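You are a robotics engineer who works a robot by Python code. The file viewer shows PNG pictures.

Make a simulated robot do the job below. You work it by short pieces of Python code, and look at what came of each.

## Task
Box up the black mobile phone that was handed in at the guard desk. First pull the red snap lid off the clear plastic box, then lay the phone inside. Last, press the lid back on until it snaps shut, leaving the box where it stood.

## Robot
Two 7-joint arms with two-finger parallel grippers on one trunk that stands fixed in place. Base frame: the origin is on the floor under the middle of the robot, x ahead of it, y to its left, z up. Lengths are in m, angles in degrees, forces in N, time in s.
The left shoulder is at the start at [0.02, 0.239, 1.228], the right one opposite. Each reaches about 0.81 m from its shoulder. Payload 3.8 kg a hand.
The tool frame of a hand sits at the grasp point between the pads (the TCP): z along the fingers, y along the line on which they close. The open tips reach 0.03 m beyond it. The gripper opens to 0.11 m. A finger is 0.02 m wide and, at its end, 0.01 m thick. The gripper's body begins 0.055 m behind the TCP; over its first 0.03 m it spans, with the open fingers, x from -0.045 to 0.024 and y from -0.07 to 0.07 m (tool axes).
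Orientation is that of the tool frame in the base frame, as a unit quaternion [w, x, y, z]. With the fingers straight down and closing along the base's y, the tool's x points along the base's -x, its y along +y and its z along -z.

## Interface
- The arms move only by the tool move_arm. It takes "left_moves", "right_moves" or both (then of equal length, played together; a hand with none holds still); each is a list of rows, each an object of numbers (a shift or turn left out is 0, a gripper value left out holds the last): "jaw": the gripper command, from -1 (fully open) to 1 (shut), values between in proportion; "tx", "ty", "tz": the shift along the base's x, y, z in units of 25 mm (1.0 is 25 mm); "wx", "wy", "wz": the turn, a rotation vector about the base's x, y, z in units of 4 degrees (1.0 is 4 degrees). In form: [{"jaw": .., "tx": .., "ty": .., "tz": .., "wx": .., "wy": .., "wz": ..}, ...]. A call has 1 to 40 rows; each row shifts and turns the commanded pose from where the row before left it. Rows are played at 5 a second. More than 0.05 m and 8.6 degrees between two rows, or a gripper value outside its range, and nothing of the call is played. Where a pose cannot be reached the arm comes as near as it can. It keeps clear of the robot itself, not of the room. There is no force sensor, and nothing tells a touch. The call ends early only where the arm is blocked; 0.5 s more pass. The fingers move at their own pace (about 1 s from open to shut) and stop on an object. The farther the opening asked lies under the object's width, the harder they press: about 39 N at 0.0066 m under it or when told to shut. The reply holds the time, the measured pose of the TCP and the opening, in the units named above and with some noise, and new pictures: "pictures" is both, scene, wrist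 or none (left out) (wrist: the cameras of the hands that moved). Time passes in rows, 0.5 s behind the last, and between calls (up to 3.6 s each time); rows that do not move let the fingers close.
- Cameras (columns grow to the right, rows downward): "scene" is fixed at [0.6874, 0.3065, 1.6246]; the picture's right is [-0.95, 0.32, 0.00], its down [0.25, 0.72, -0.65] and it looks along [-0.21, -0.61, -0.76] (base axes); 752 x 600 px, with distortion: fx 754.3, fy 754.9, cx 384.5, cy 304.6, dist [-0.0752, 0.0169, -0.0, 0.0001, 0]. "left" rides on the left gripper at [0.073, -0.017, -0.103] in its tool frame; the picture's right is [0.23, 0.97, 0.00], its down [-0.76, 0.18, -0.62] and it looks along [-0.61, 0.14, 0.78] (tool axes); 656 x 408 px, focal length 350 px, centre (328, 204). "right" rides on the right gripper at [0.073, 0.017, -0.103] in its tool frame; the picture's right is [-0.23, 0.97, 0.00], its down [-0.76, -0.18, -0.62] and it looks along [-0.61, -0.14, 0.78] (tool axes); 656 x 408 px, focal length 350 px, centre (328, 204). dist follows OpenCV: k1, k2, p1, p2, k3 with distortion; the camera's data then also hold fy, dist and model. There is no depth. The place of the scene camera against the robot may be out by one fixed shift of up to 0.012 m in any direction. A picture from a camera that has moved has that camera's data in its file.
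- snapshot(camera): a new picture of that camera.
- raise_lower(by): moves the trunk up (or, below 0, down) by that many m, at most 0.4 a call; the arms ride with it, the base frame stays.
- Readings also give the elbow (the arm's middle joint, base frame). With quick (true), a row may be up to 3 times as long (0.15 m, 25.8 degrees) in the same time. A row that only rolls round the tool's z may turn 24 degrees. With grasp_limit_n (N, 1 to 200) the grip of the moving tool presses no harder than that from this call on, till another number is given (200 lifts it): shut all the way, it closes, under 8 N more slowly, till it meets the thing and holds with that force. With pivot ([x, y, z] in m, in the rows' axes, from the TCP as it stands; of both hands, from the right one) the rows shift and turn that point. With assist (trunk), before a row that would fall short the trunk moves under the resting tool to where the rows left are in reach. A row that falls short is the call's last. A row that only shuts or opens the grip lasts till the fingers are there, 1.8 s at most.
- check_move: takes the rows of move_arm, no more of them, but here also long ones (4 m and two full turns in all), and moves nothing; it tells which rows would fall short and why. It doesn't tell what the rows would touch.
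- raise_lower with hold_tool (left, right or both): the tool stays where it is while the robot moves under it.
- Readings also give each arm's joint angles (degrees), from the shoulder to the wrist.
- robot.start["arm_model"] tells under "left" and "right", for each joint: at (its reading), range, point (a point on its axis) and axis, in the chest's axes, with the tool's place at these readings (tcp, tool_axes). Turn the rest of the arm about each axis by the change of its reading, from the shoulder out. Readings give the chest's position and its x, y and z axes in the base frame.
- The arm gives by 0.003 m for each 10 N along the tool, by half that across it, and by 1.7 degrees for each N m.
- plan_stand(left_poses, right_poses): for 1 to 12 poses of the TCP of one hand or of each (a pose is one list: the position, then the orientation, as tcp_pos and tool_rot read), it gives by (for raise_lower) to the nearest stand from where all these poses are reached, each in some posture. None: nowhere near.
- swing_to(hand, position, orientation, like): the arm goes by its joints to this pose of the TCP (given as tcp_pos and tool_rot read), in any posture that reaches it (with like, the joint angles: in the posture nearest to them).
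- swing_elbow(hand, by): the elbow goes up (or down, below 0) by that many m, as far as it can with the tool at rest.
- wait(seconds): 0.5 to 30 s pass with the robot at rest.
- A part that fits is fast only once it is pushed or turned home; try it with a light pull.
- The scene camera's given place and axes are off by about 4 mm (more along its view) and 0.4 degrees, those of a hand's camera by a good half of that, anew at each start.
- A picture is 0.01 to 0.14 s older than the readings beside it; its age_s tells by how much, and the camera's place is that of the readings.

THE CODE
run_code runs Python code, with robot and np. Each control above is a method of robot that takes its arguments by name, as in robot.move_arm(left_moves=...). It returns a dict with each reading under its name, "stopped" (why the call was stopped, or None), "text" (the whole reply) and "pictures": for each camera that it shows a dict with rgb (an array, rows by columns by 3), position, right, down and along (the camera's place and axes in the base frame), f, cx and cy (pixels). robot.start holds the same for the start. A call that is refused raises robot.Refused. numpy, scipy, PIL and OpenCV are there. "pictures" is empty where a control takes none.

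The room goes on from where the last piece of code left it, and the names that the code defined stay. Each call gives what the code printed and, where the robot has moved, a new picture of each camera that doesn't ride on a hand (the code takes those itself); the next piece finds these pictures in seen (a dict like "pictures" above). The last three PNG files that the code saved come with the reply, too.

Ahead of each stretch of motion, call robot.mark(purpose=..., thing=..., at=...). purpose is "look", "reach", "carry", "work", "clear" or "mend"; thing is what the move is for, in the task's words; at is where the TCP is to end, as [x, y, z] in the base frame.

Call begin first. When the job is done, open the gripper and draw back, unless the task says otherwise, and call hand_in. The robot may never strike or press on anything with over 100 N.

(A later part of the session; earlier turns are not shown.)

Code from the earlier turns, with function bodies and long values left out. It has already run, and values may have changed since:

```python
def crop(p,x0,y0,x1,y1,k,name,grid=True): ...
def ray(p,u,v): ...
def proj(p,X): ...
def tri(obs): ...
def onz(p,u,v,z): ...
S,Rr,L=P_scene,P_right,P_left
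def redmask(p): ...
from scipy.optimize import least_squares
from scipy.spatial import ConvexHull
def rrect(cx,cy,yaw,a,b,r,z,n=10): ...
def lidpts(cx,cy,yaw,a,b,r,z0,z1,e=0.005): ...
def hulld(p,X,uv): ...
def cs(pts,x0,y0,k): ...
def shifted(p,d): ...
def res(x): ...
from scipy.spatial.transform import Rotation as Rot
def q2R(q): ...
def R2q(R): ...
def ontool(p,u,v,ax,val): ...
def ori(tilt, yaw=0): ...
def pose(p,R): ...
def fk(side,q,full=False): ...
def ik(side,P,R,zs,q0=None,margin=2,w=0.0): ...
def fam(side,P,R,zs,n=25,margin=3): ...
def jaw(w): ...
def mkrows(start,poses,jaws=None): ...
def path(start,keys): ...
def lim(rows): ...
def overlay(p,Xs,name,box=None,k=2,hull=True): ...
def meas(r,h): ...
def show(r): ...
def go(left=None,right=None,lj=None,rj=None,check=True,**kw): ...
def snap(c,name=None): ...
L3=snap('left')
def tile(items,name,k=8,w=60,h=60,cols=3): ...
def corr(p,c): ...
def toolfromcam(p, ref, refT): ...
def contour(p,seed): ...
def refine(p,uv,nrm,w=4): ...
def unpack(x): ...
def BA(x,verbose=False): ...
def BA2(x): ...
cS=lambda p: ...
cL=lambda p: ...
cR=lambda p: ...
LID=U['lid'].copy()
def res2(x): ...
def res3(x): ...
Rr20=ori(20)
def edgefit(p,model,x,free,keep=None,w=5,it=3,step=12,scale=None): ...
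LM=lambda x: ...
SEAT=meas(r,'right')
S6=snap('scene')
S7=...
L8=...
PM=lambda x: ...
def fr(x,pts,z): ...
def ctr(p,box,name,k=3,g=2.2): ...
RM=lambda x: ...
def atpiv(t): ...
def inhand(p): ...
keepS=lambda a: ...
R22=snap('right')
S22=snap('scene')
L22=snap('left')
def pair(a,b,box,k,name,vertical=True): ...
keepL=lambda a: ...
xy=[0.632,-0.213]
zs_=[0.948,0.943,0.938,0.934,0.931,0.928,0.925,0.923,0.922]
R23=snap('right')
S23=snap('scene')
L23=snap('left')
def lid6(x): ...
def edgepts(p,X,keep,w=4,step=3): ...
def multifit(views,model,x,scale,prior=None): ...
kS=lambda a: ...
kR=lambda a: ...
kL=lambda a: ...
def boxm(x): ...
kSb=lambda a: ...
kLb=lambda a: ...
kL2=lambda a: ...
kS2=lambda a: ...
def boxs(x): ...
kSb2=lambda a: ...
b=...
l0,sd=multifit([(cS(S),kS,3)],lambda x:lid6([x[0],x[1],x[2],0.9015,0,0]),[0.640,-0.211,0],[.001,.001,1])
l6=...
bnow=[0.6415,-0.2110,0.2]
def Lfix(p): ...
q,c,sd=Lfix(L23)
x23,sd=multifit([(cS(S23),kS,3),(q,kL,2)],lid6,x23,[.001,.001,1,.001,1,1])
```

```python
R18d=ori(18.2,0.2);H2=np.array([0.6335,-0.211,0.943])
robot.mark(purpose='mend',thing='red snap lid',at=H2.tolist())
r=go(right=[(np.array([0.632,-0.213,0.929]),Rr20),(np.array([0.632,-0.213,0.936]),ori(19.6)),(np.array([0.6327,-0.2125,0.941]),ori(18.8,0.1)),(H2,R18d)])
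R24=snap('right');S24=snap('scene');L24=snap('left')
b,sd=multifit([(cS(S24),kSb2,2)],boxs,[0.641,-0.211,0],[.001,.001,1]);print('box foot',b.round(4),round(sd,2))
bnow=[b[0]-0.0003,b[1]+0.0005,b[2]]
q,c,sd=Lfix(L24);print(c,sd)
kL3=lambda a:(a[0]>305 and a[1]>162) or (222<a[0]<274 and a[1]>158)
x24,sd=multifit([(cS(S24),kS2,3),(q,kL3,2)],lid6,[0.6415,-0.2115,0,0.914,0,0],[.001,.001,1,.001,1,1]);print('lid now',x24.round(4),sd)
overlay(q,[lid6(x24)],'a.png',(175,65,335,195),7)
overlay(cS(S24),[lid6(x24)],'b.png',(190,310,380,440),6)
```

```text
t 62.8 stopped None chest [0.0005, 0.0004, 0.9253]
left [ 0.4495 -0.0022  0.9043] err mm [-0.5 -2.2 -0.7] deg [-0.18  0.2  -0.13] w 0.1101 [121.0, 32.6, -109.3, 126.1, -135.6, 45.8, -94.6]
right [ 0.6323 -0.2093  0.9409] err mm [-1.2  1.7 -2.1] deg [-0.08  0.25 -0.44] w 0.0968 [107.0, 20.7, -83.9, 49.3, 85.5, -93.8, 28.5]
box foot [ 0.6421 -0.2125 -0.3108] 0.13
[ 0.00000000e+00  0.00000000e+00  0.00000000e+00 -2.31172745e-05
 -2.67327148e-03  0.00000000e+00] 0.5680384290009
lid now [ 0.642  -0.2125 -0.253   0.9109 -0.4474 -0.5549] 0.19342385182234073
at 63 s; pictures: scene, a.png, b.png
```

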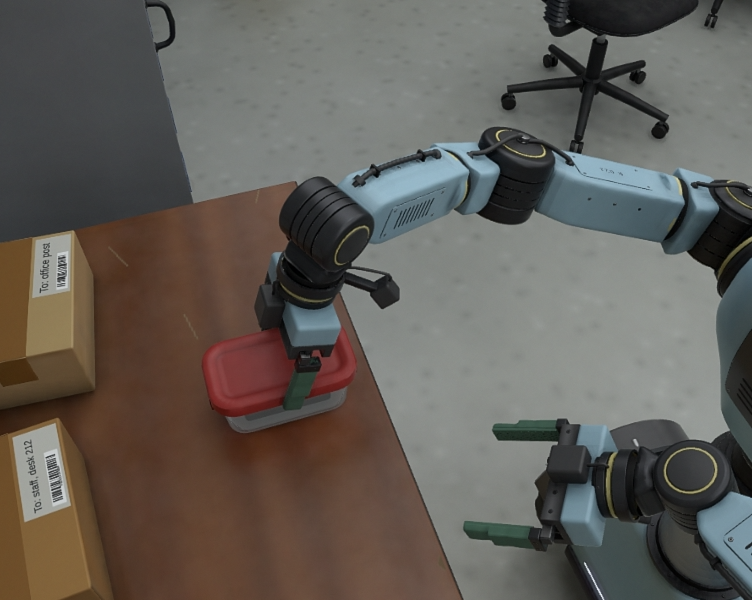

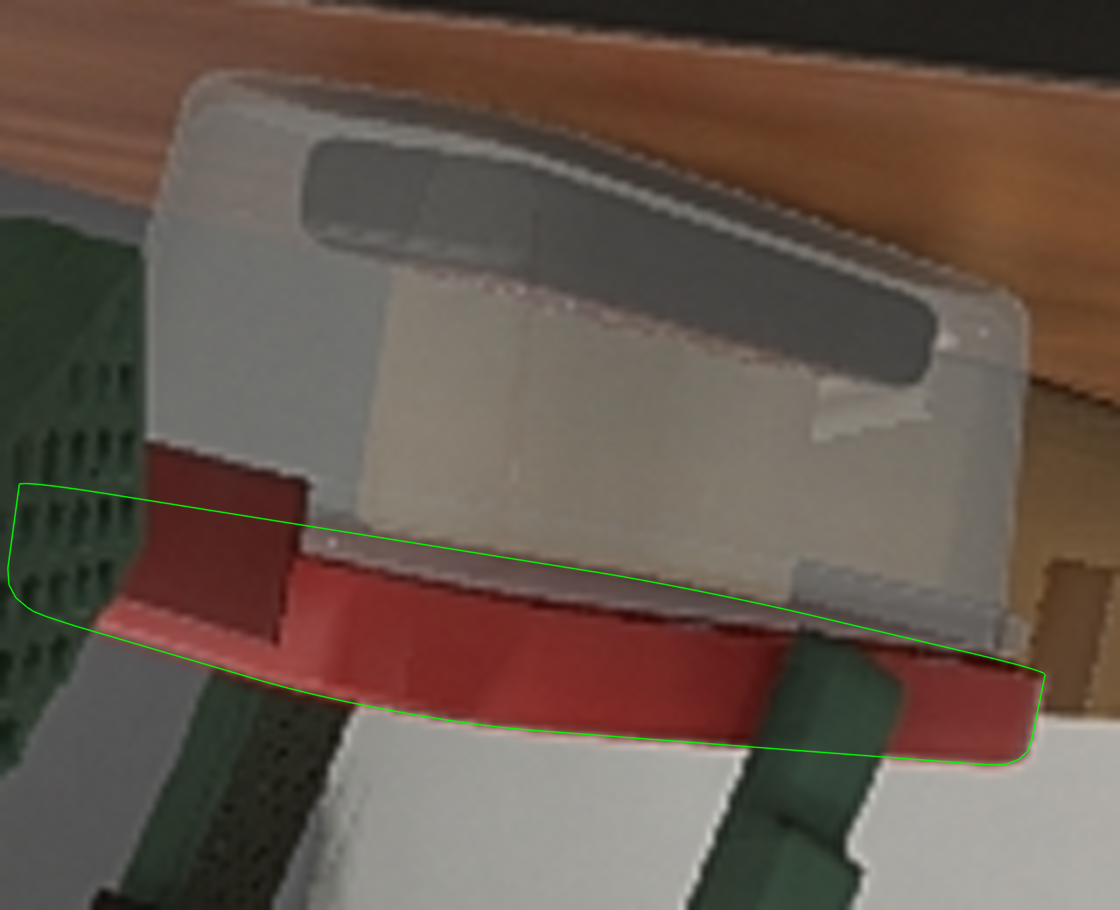

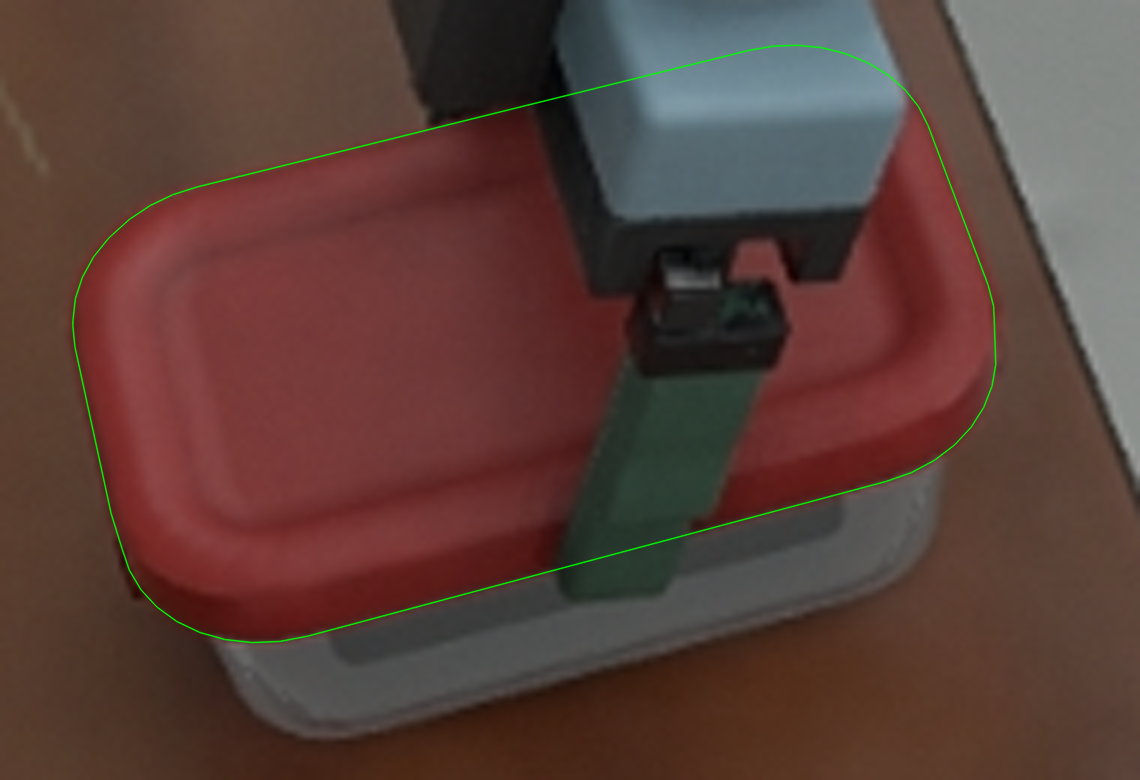

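```python
Rp=ori(17.9,0.2);xy=[0.6333,-0.2107]
robot.mark(purpose='work',thing='red snap lid',at=xy+[0.931])
r=go(right=[(np.array(xy+[z]),Rp) for z in (0.941,0.938,0.935,0.932,0.929,0.926,0.924)])
R25=snap('right');S25=snap('scene');L25=snap('left')
q,c,sd=Lfix(L25);print(c,sd)
kS3=lambda a:(a[0]<258 and not (a[0]<218 and a[1]>394)) or (a[0]<278 and a[1]>395 and a[0]>218) or (a[0]>314 and a[1]>378) or (a[0]>350 and 350<a[1]<366)
kL4=lambda a:(a[0]>307) or (222<a[0]<276 and (a[1]<150 or a[0]>230))
x25,sd=multifit([(cS(S25),kS3,3),(q,kL4,2)],lid6,[0.6415,-0.2122,0,0.902,0,0],[.001,.001,1,.001,1,1]);print('lid now',x25.round(4),sd)
overlay(q,[lid6(x25)],'a.png',(175,65,335,195),7)
pair(S,S25,(190,310,380,440),5,'b.png')
```

```text
t 64.3 stopped None chest [-0.0023, 0.0005, 0.9291]
left [ 4.486e-01 -3.000e-04  9.057e-01] err mm [-1.4 -0.3  0.7] deg [-0.23  0.05 -0.14] w 0.1101 [120.4, 32.6, -109.4, 126.2, -136.5, 46.0, -94.2]
right [ 0.6318 -0.2088  0.9385] err mm [-1.5  1.9 14.5] deg [-0.19 -0.63 -0.46] w 0.0968 [106.8, 21.7, -85.1, 51.3, 86.0, -92.5, 29.6]
[ 0.          0.          0.          0.00218638 -0.00145386  0.        ] 0.535926939052827
lid now [ 0.6408 -0.2124  1.0846  0.9076 -0.8313 -1.6678] 0.5705309932487505
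at 64 s; pictures: scene, a.png, b.png
```

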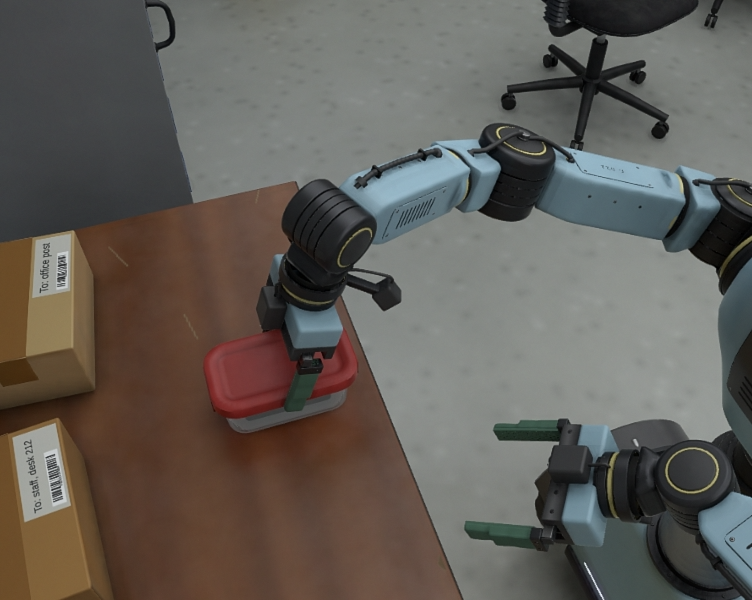

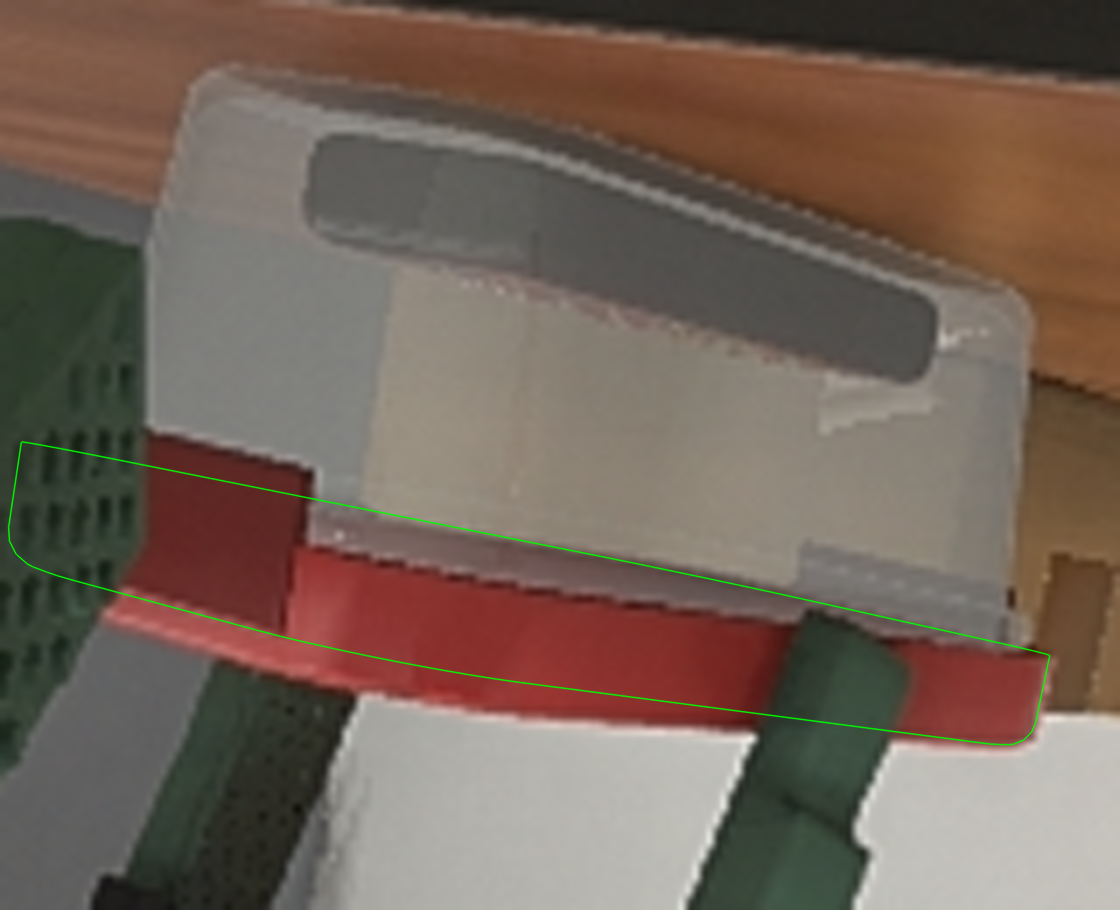

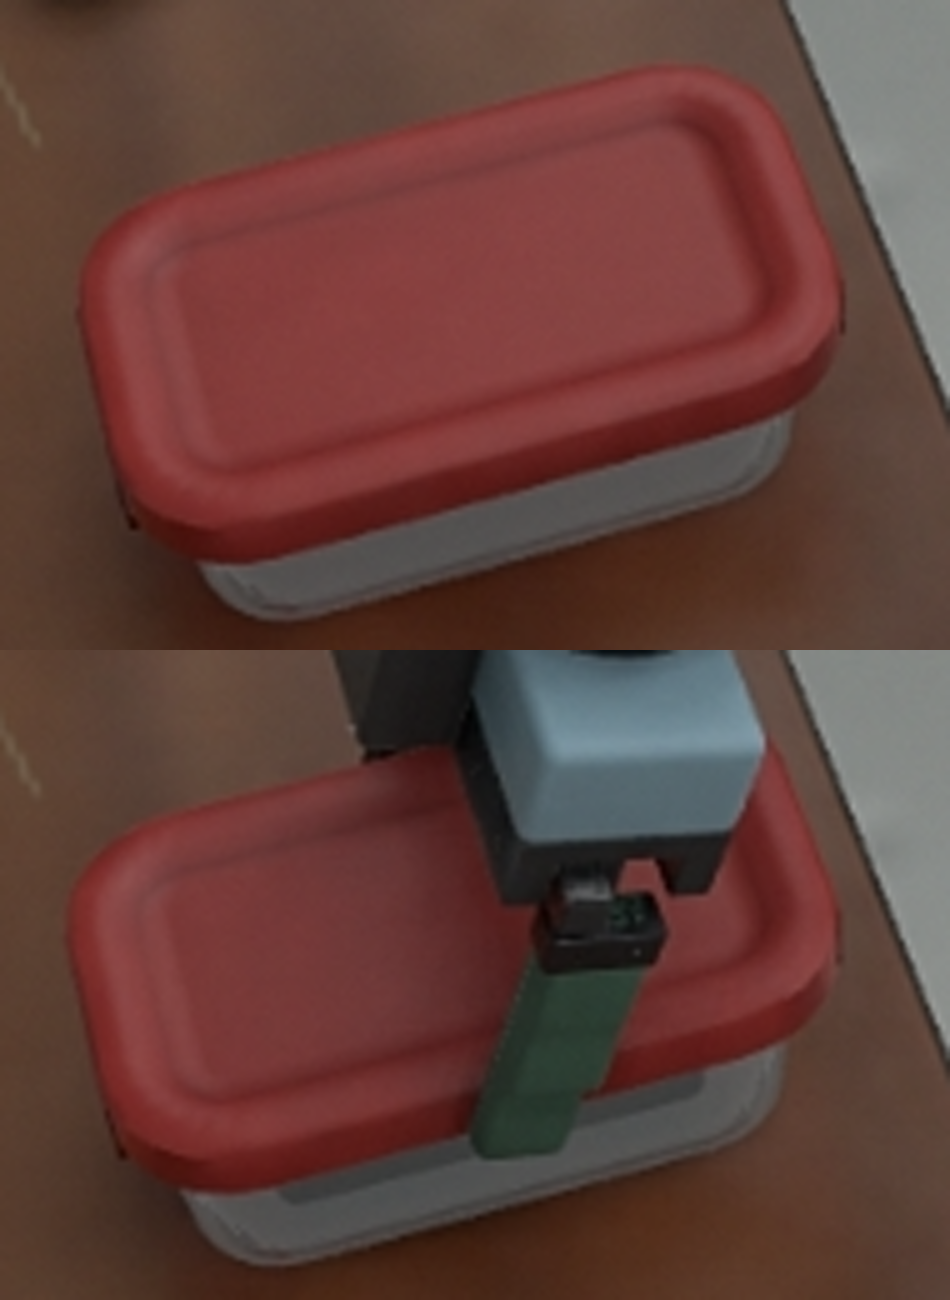

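```python
def avg(c,n=8):
    ps=[robot.snapshot(camera=c)['pictures'][c] for i in range(n)];q=dict(ps[0]);q['rgb']=np.mean([p['rgb'] for p in ps],0).round().astype(np.uint8);return q
S25=avg('scene');L25=avg('left');R25=avg('right',3)
q,c,sd=Lfix(L25)
kL5=lambda a:(a[0]>307 and a[1]>160) or (222<a[0]<276 and a[1]>156)
x25,sd=multifit([(cS(S25),kS2,3),(q,kL5,2)],lid6,[0.6415,-0.2122,0,0.9095,0,0],[.001,.001,1,.001,1,1]);print('lid now',x25.round(4),sd)
b,sd=multifit([(cS(S25),kSb2,2)],boxs,[0.641,-0.211,0],[.001,.001,1]);print('box foot',b.round(4),round(sd,2))
print('in hand',inhand(R22),inhand(R24),inhand(R25))
def gam(p,g=0.55):
    q=dict(p);q['rgb']=np.clip(255*(p['rgb']/255.)**g,0,255).astype(np.uint8);return q
crop(gam(L25,0.7),185,115,335,185,9,'a.png')
crop(gam(L22,0.45),185,115,335,195,9,'b.png')
crop(gam(L3,0.5),215,105,395,215,7,'c.png')
```

```text
lid now [ 0.6407 -0.2109 -0.2378  0.9098 -0.6119  0.1136] 0.18599027622587222
box foot [ 0.642  -0.2123 -0.3487] 0.12
in hand (array([ 0.6421, -0.2131, -0.3457]), np.float64(0.62)) (array([ 0.6418, -0.2129, -1.8675]), np.float64(1.04)) (array([ 0.6423, -0.2131, -0.9666]), np.float64(1.41))
at 64 s; pictures: a.png, b.png, c.png
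```

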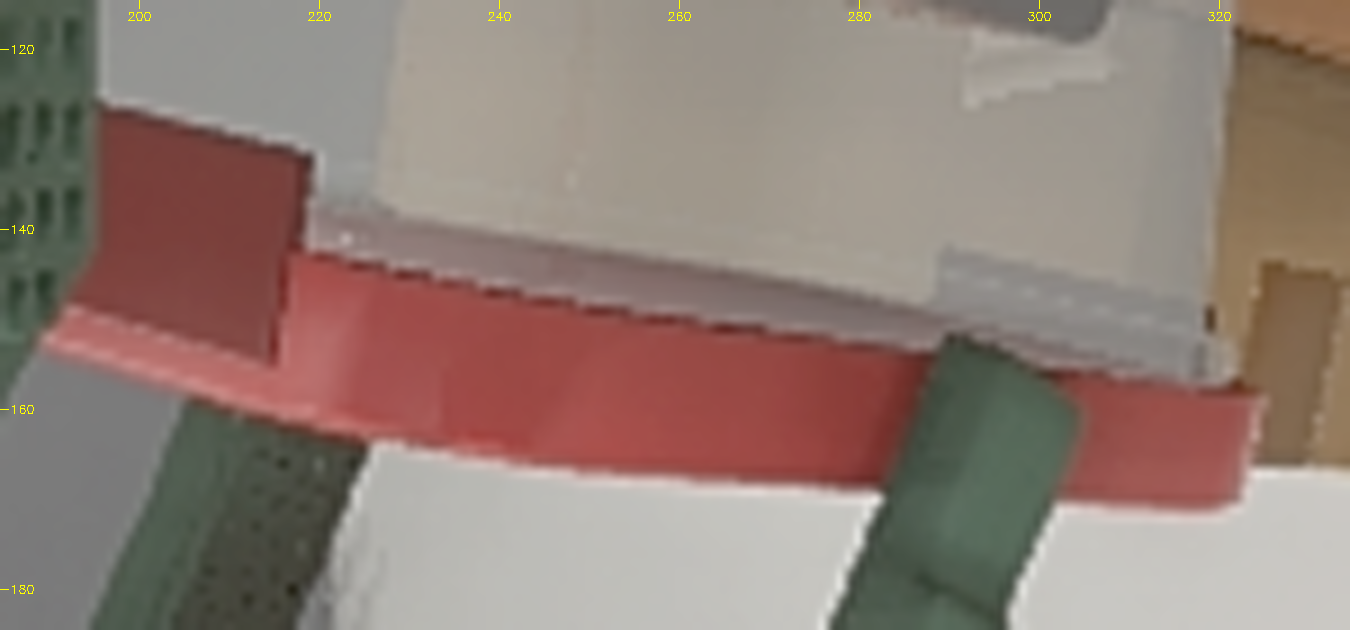

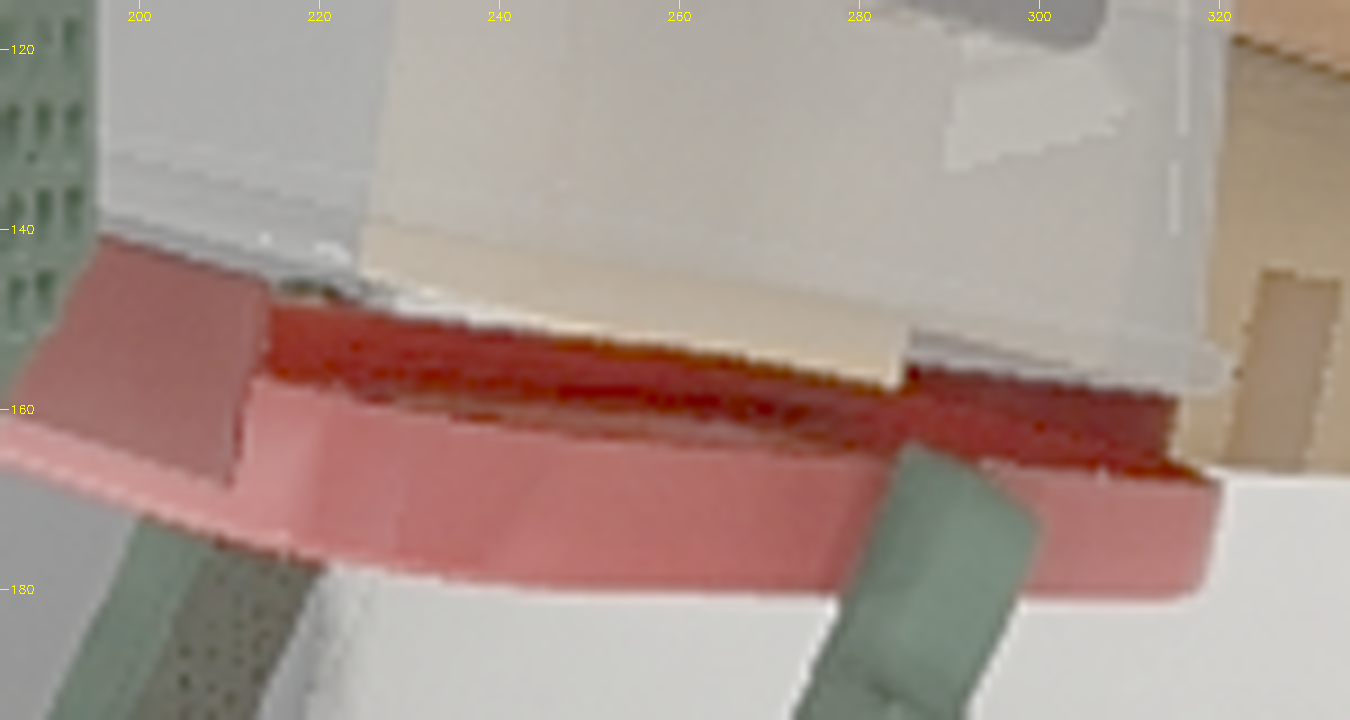

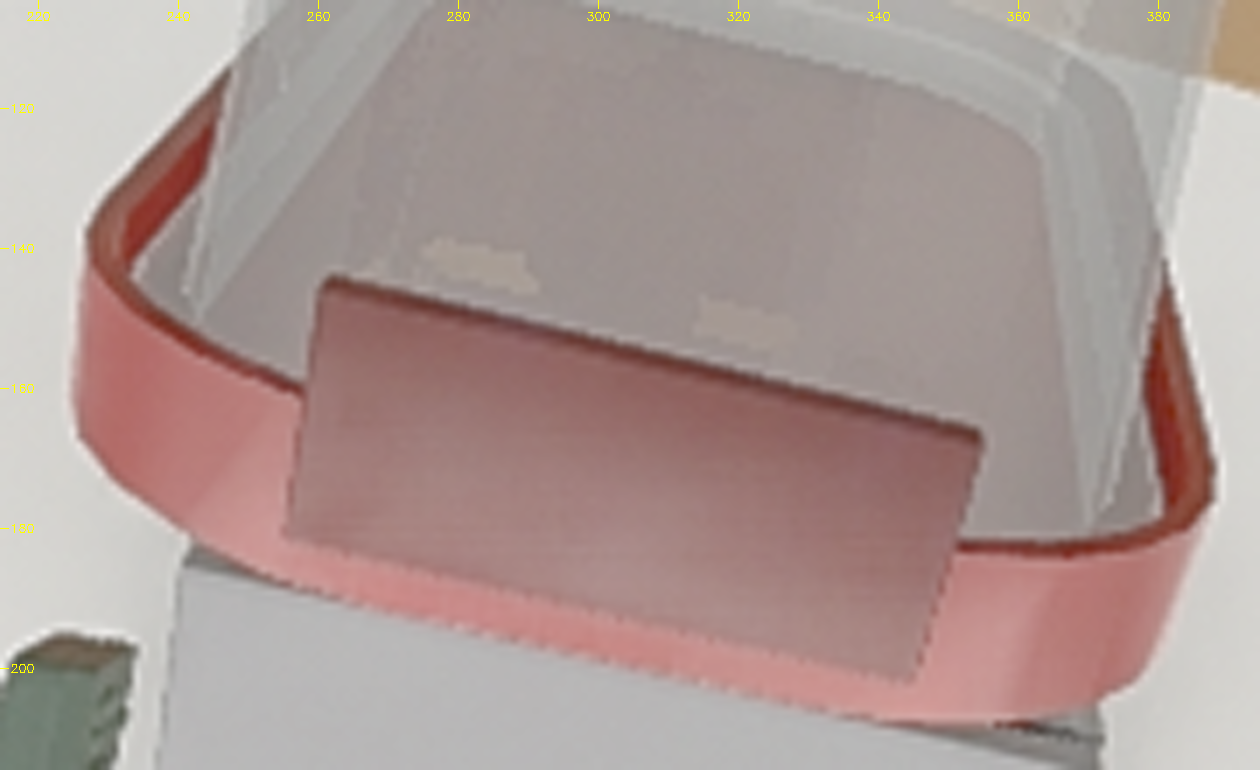

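```python
CEN=np.array([0.6415,-0.2120,0.9098]);OFF=np.array([-0.0085,0.0013,0.030]);Rlev=ori(18.9,0.1)
def lidpose(dx,dy,dz,roll=0,pitch=0):
    D=Rot.from_euler('xy',[roll,pitch],degrees=True);return (CEN+np.array([dx,dy,dz])/1000+D.apply(OFF),D*Rlev)
def lidfit(s_,l_,x0,kS_=kS2,kL_=kL5):
    b,sd=multifit([(cS(s_),kSb2,2)],boxs,[0.642,-0.212,0],[.001,.001,1]);print('box foot',b.round(4),round(sd,2))
    global bnow;bnow=[b[0]-0.0003,b[1]+0.0005,b[2]];q,c,sd=Lfix(l_)
    x,sd=multifit([(cS(s_),kS_,3),(q,kL_,2)],lid6,x0,[.001,.001,1,.001,1,1])
    print('lid',x.round(4),round(sd,2),'offset mm',((x[:2]-(b[:2]+[-0.0005,0.0003]))*1000).round(1),'above rim',round((x[3]-0.9098)*1000,1))
    overlay(q,[lid6(x)],'a.png',(175,65,335,195),7);overlay(cS(s_),[lid6(x)],'b.png',(190,310,380,440),6);return x,b
A=lidpose(1,-2,4.5,3.8,1)
ps=[(np.array([0.6333,-0.2107,0.931]),Rp),(np.array([0.6333,-0.2107,0.938]),Rp),lidpose(0.5,-0.3,3,1,1),lidpose(1,-1.5,4.8,3,1),A]
robot.mark(purpose='mend',thing='red snap lid',at=A[0].tolist())
r=go(right=ps)
S26=avg('scene',4);L26=avg('left',4);R26=snap('right')
x26,b26=lidfit(S26,L26,[0.6425,-0.214,0,0.9143,3.4,1])
```

```text
t 65.7 stopped None chest [0.0002, 0.0, 0.9288]
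left [4.492e-01 1.000e-04 9.045e-01] err mm [-0.8  0.1 -0.5] deg [-0.23  0.05 -0.14] w 0.1101 [120.5, 32.6, -109.4, 126.2, -136.4, 46.0, -94.3]
right [ 0.6346 -0.2142  0.945 ] err mm [0.1 0.5 0.5] deg [-0.3   0.42 -0.16] w 0.0968 [106.6, 21.7, -82.9, 48.4, 87.8, -92.9, 27.8]
box foot [ 0.642  -0.2124 -0.268 ] 0.12
lid [ 0.6427 -0.213  -0.4212  0.9151  2.9761  1.2168] 0.28 offset mm [ 1.2 -0.9] above rim 5.3
at 66 s; pictures: scene, a.png, b.png
```

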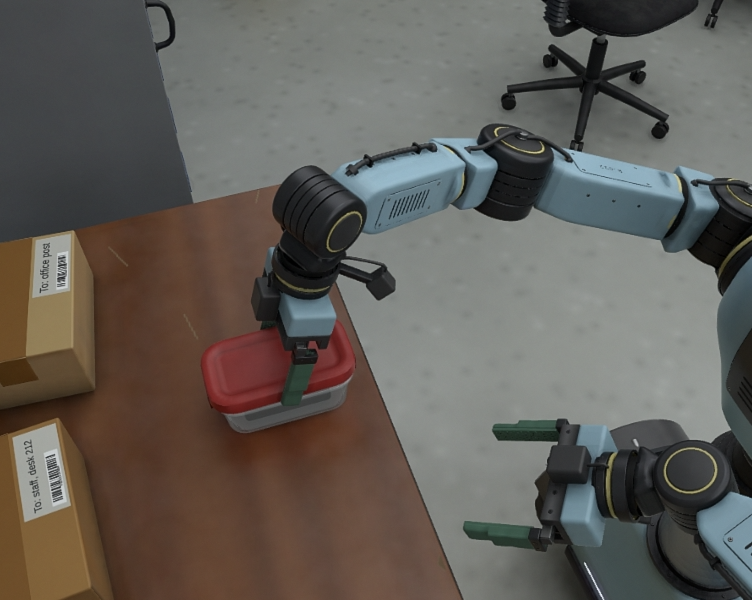

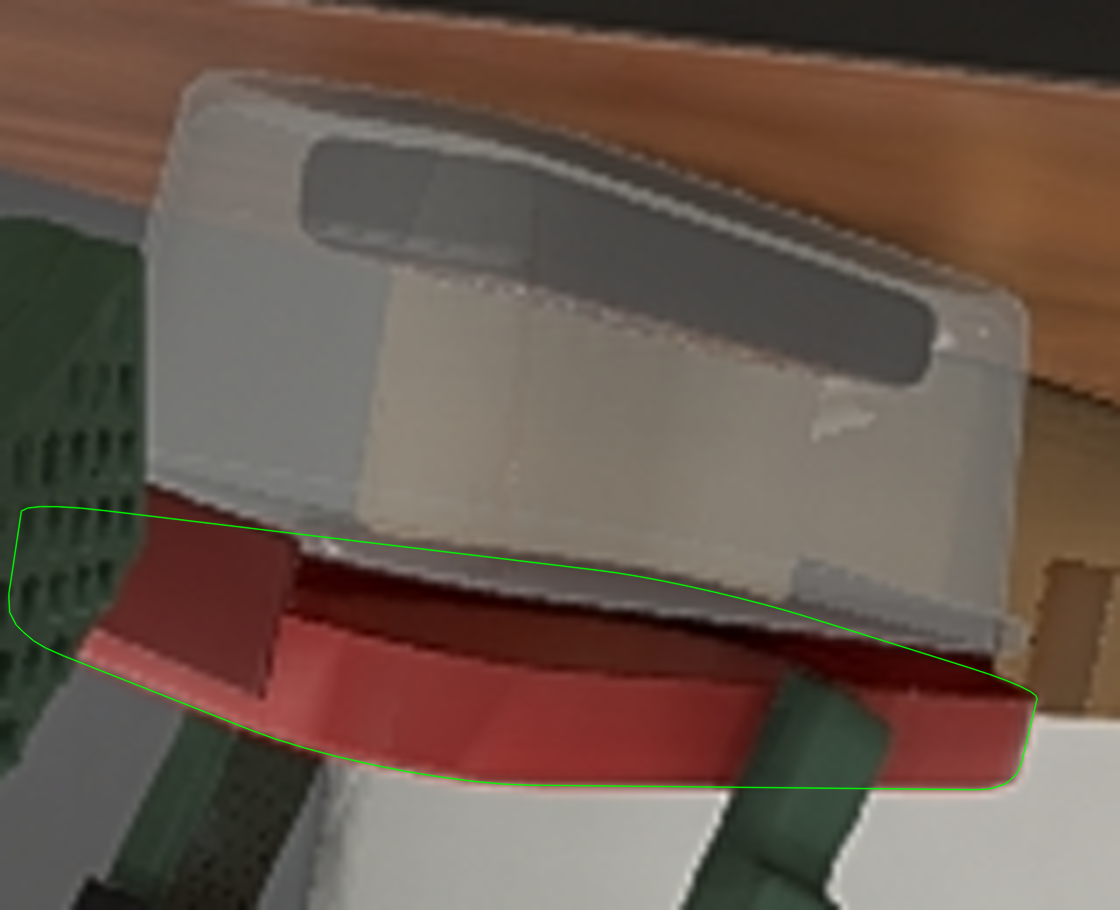

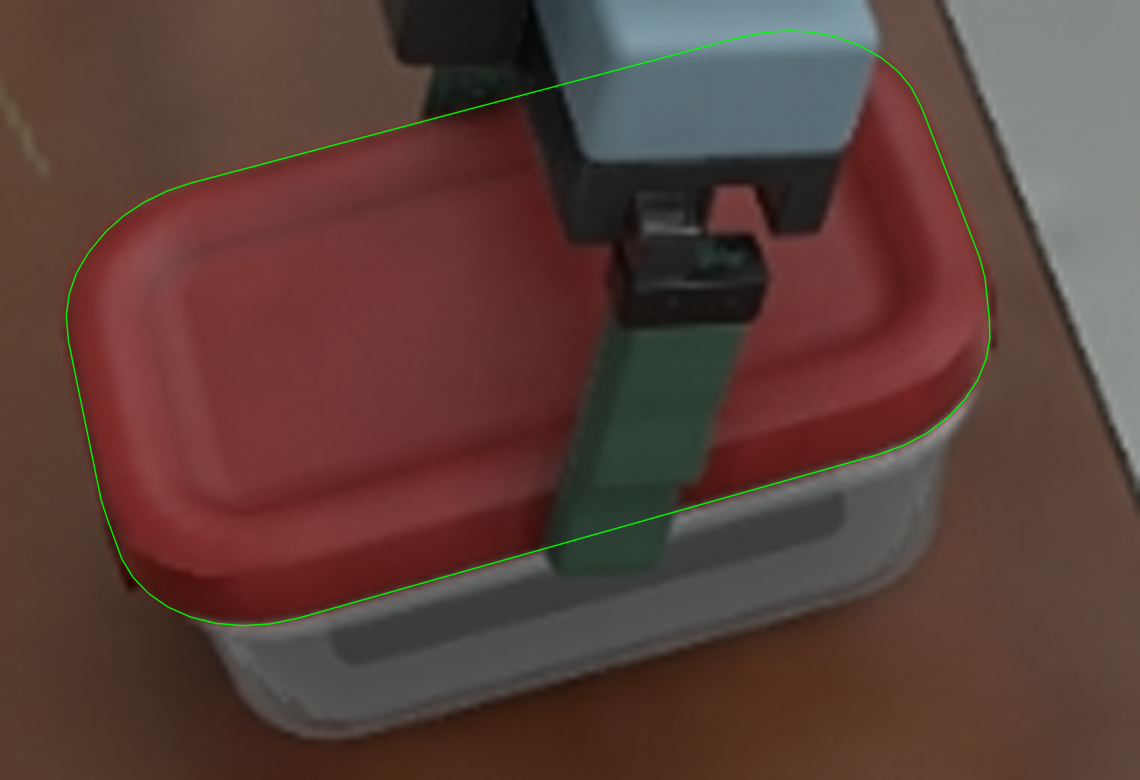

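```python
ps=[lidpose(1,-2.8,3,4,1),lidpose(1,-2.8,1,4,1),lidpose(1,-2.8,-0.5,4,1),lidpose(0.3,-1.6,-0.6,4,1),lidpose(-0.6,0,-0.6,4,1),lidpose(-1.4,1.4,-0.6,4,1)]
robot.mark(purpose='work',thing='red snap lid',at=ps[-1][0].tolist())
r=go(right=ps)
S27=avg('scene',4);L27=avg('left',4);R27=snap('right')
x27,b27=lidfit(S27,L27,[0.6405,-0.210,0,0.910,3.3,1.2])
```

```text
t 67.1 stopped None chest [0.0002, 0.0, 0.9288]
left [4.493e-01 1.000e-04 9.043e-01] err mm [-0.7  0.1 -0.7] deg [-0.14  0.18  0.02] w 0.1101 [120.5, 32.6, -109.4, 126.2, -136.4, 46.0, -94.3]
right [ 0.6303 -0.2111  0.9378] err mm [-1.8  0.3 -1.6] deg [-0.01  0.2  -0.32] w 0.0968 [105.8, 22.8, -82.6, 50.9, 87.7, -92.3, 29.4]
box foot [ 0.6412 -0.2114 -0.1537] 0.13
lid [ 0.6408 -0.2117 -0.3603  0.9089  3.8387  1.0414] 0.2 offset mm [ 0.1 -0.6] above rim -0.9
at 67 s; pictures: scene, a.png, b.png
```

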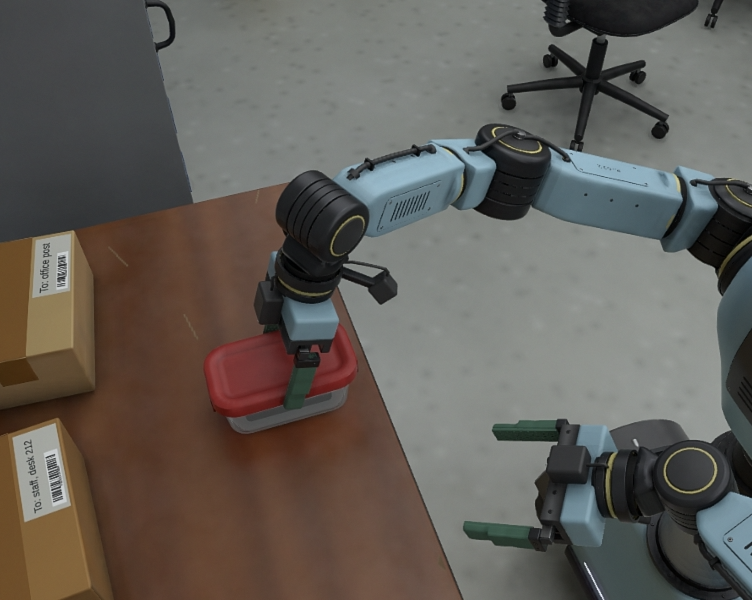

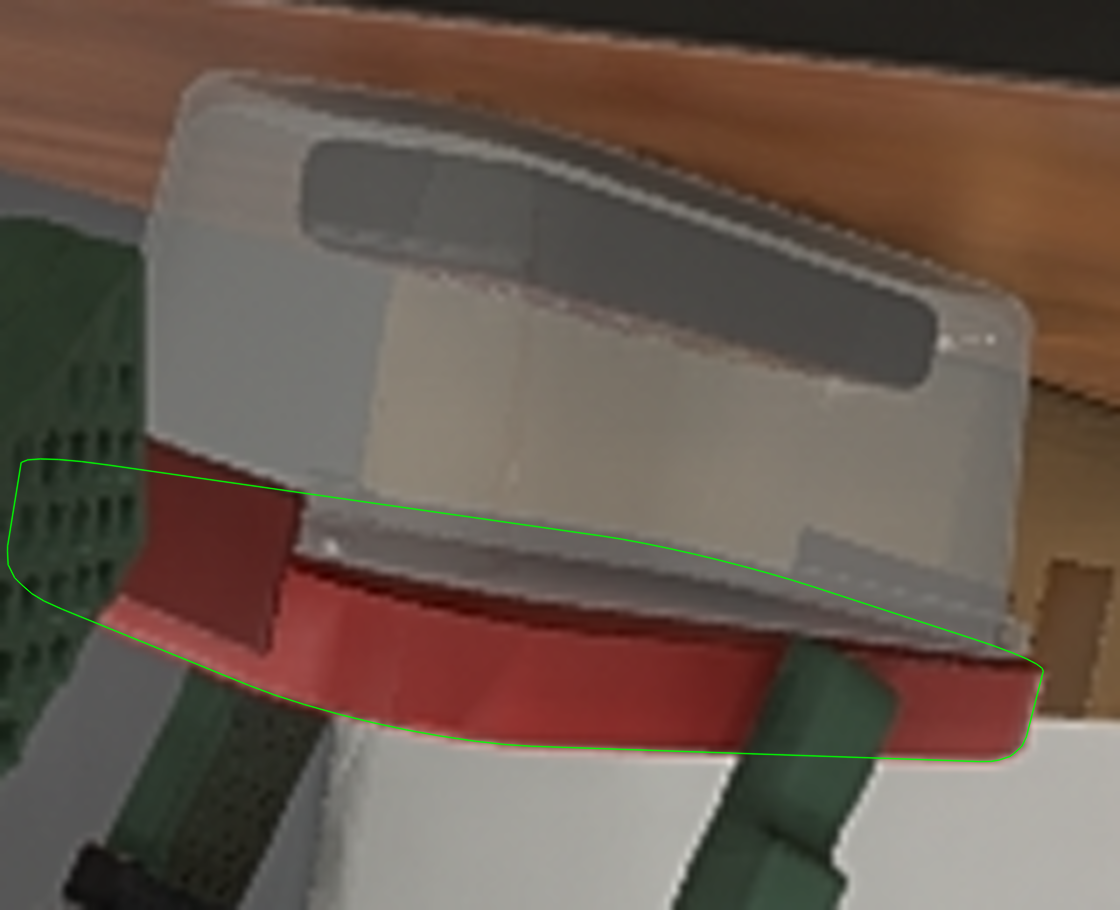

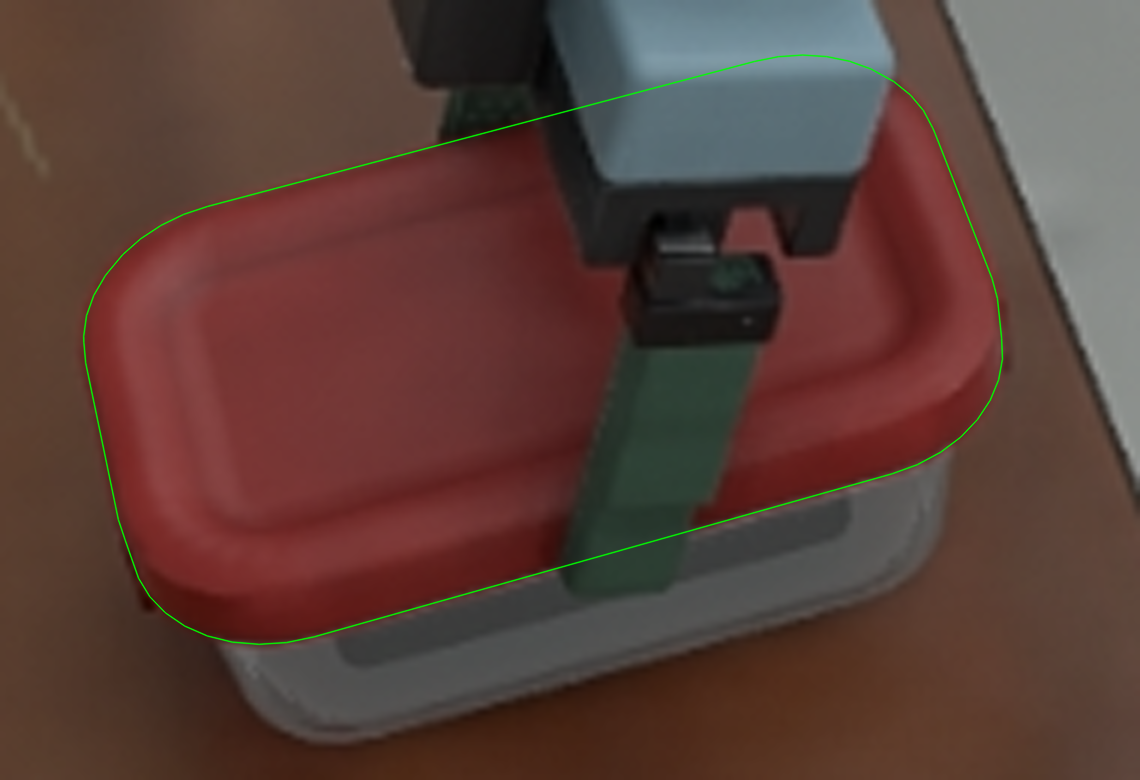

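```python
ps=[lidpose(-1.6,1.7,-1.4,3,1),lidpose(-1.8,2.0,-2.3,2,0.9),lidpose(-2.0,2.3,-3.3,1,0.7),lidpose(-2.1,2.5,-4.6,0.2,0.3),lidpose(-2.1,2.5,-6.5,0,0),lidpose(-2.1,2.5,-9,0,0),lidpose(-2.1,2.5,-11,0,0)]
robot.mark(purpose='work',thing='red snap lid',at=lidpose(-2.1,2.5,-8.8)[0].tolist())
r=go(right=ps)
S28=avg('scene',4);L28=avg('left',4);R28=snap('right')
zg=r['right_tcp_pos'][2]-0.029
x28,b28=lidfit(S28,L28,[0.640,-0.2105,0,zg,0,0],kS3 if zg<0.905 else kS2,kL4 if zg<0.905 else kL5)
```

```text
t 68.7 stopped None chest [0.0, 0.0, 0.9289]
left [4.491e-01 1.000e-04 9.045e-01] err mm [-0.9  0.1 -0.5] deg [-0.28  0.07 -0.04] w 0.1101 [120.4, 32.6, -109.4, 126.2, -136.4, 46.0, -94.3]
right [ 0.6292 -0.2087  0.93  ] err mm [-1.7 -0.5  1.2] deg [-0.    0.37 -0.1 ] w 0.0968 [105.7, 22.7, -84.2, 54.0, 85.1, -92.3, 31.2]
box foot [ 0.6398 -0.2086 -0.1451] 0.15
lid [ 0.6387 -0.2088  0.6059  0.9033 -2.4687  0.0356] 0.41 offset mm [-0.6 -0.5] above rim -6.5
at 69 s; pictures: scene, a.png, b.png
```

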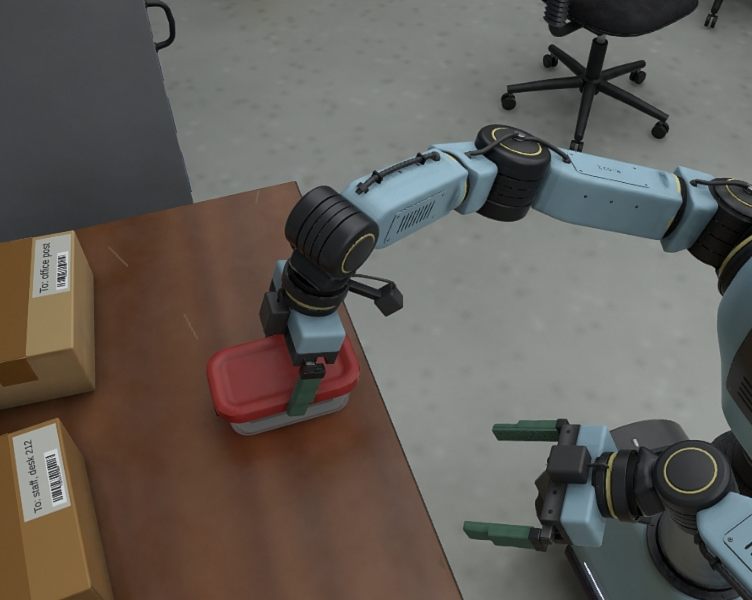

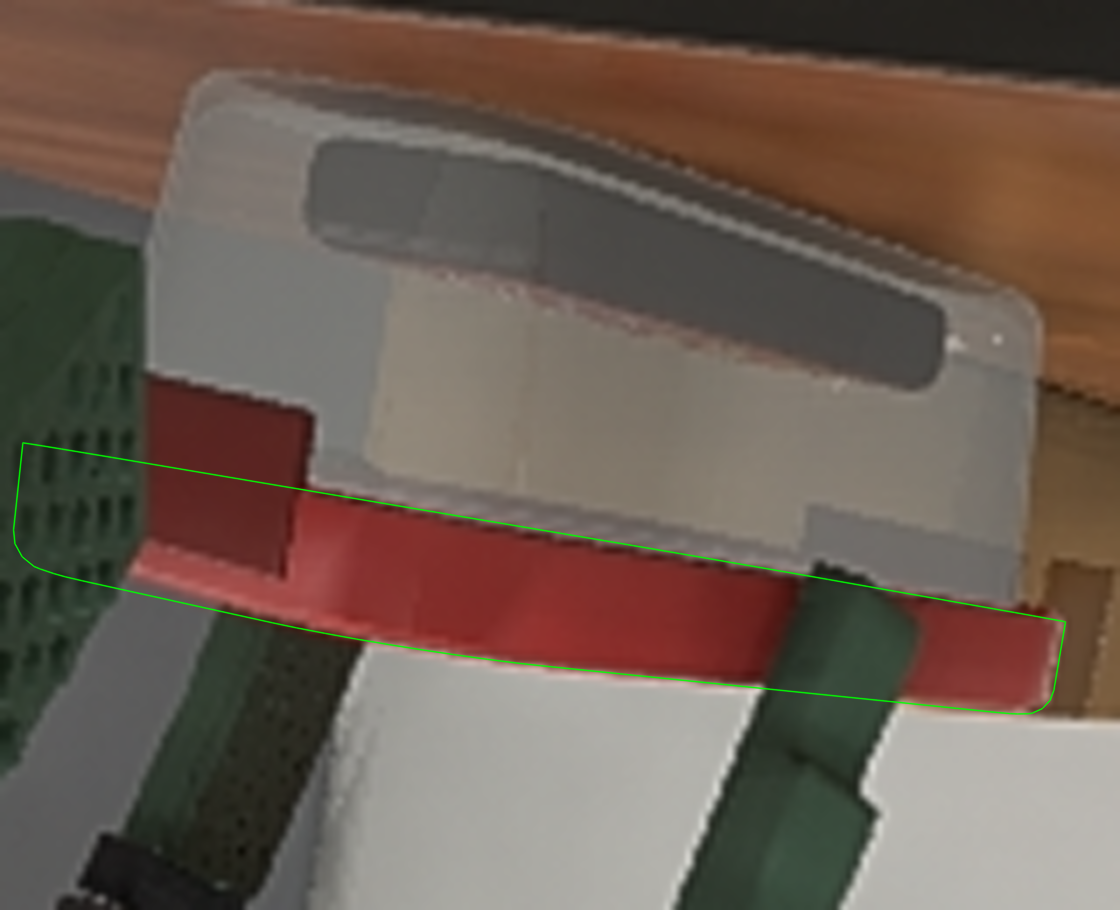

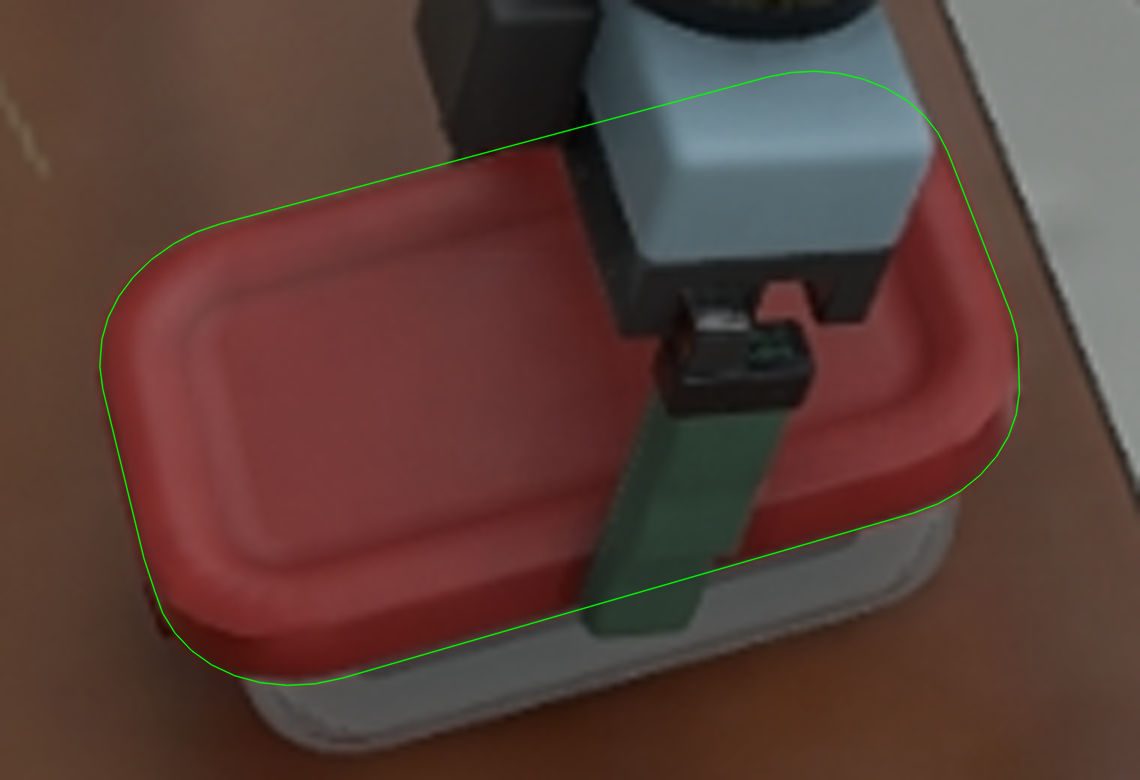

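```python
ps=[lidpose(-2.1,2.3,z) for z in (-13.5,-16,-18,-19,-19)]
robot.mark(purpose='work',thing='red snap lid',at=lidpose(-2.1,2.3,-8.8)[0].tolist())
r=go(right=ps)
S29=avg('scene',4);L29=avg('left',4);R29=snap('right')
kL6=lambda a:(a[0]>309 and a[1]>155) or (222<a[0]<276 and a[1]>150)
x28,b28=lidfit(S28,L28,[0.6393,-0.2085,0,0.9015,0,0],kS3,kL6)
x29,b29=lidfit(S29,L29,[0.6393,-0.2085,0,0.9010,0,0],kS3,kL6)
pair(L28,L29,(175,65,335,175),6,'c.png')
```

```text
t 69.8 stopped None chest [-0.0013, 0.0012, 0.9294]
left [4.489e-01 8.000e-04 9.044e-01] err mm [-1.1  0.8 -0.6] deg [-0.28  0.07 -0.04] w 0.1101 [120.4, 32.6, -109.4, 126.2, -136.5, 46.0, -94.2]
right [ 0.6292 -0.2087  0.9289] err mm [-1.7 -0.3  8.1] deg [ 0.02  0.14 -0.21] w 0.0968 [105.4, 23.1, -84.0, 54.6, 84.8, -92.0, 31.5]
box foot [ 0.6398 -0.2086 -0.1451] 0.15
lid [ 0.6389 -0.2089  0.2048  0.9022 -0.8307 -0.0685] 0.31 offset mm [-0.4 -0.7] above rim -7.6
box foot [ 0.6396 -0.2085 -0.2009] 0.15
lid [ 0.6389 -0.2084  0.6297  0.9011 -0.974  -1.0881] 0.36 offset mm [-0.1 -0.2] above rim -8.7
at 70 s; pictures: scene, a.png, b.png, c.png
```

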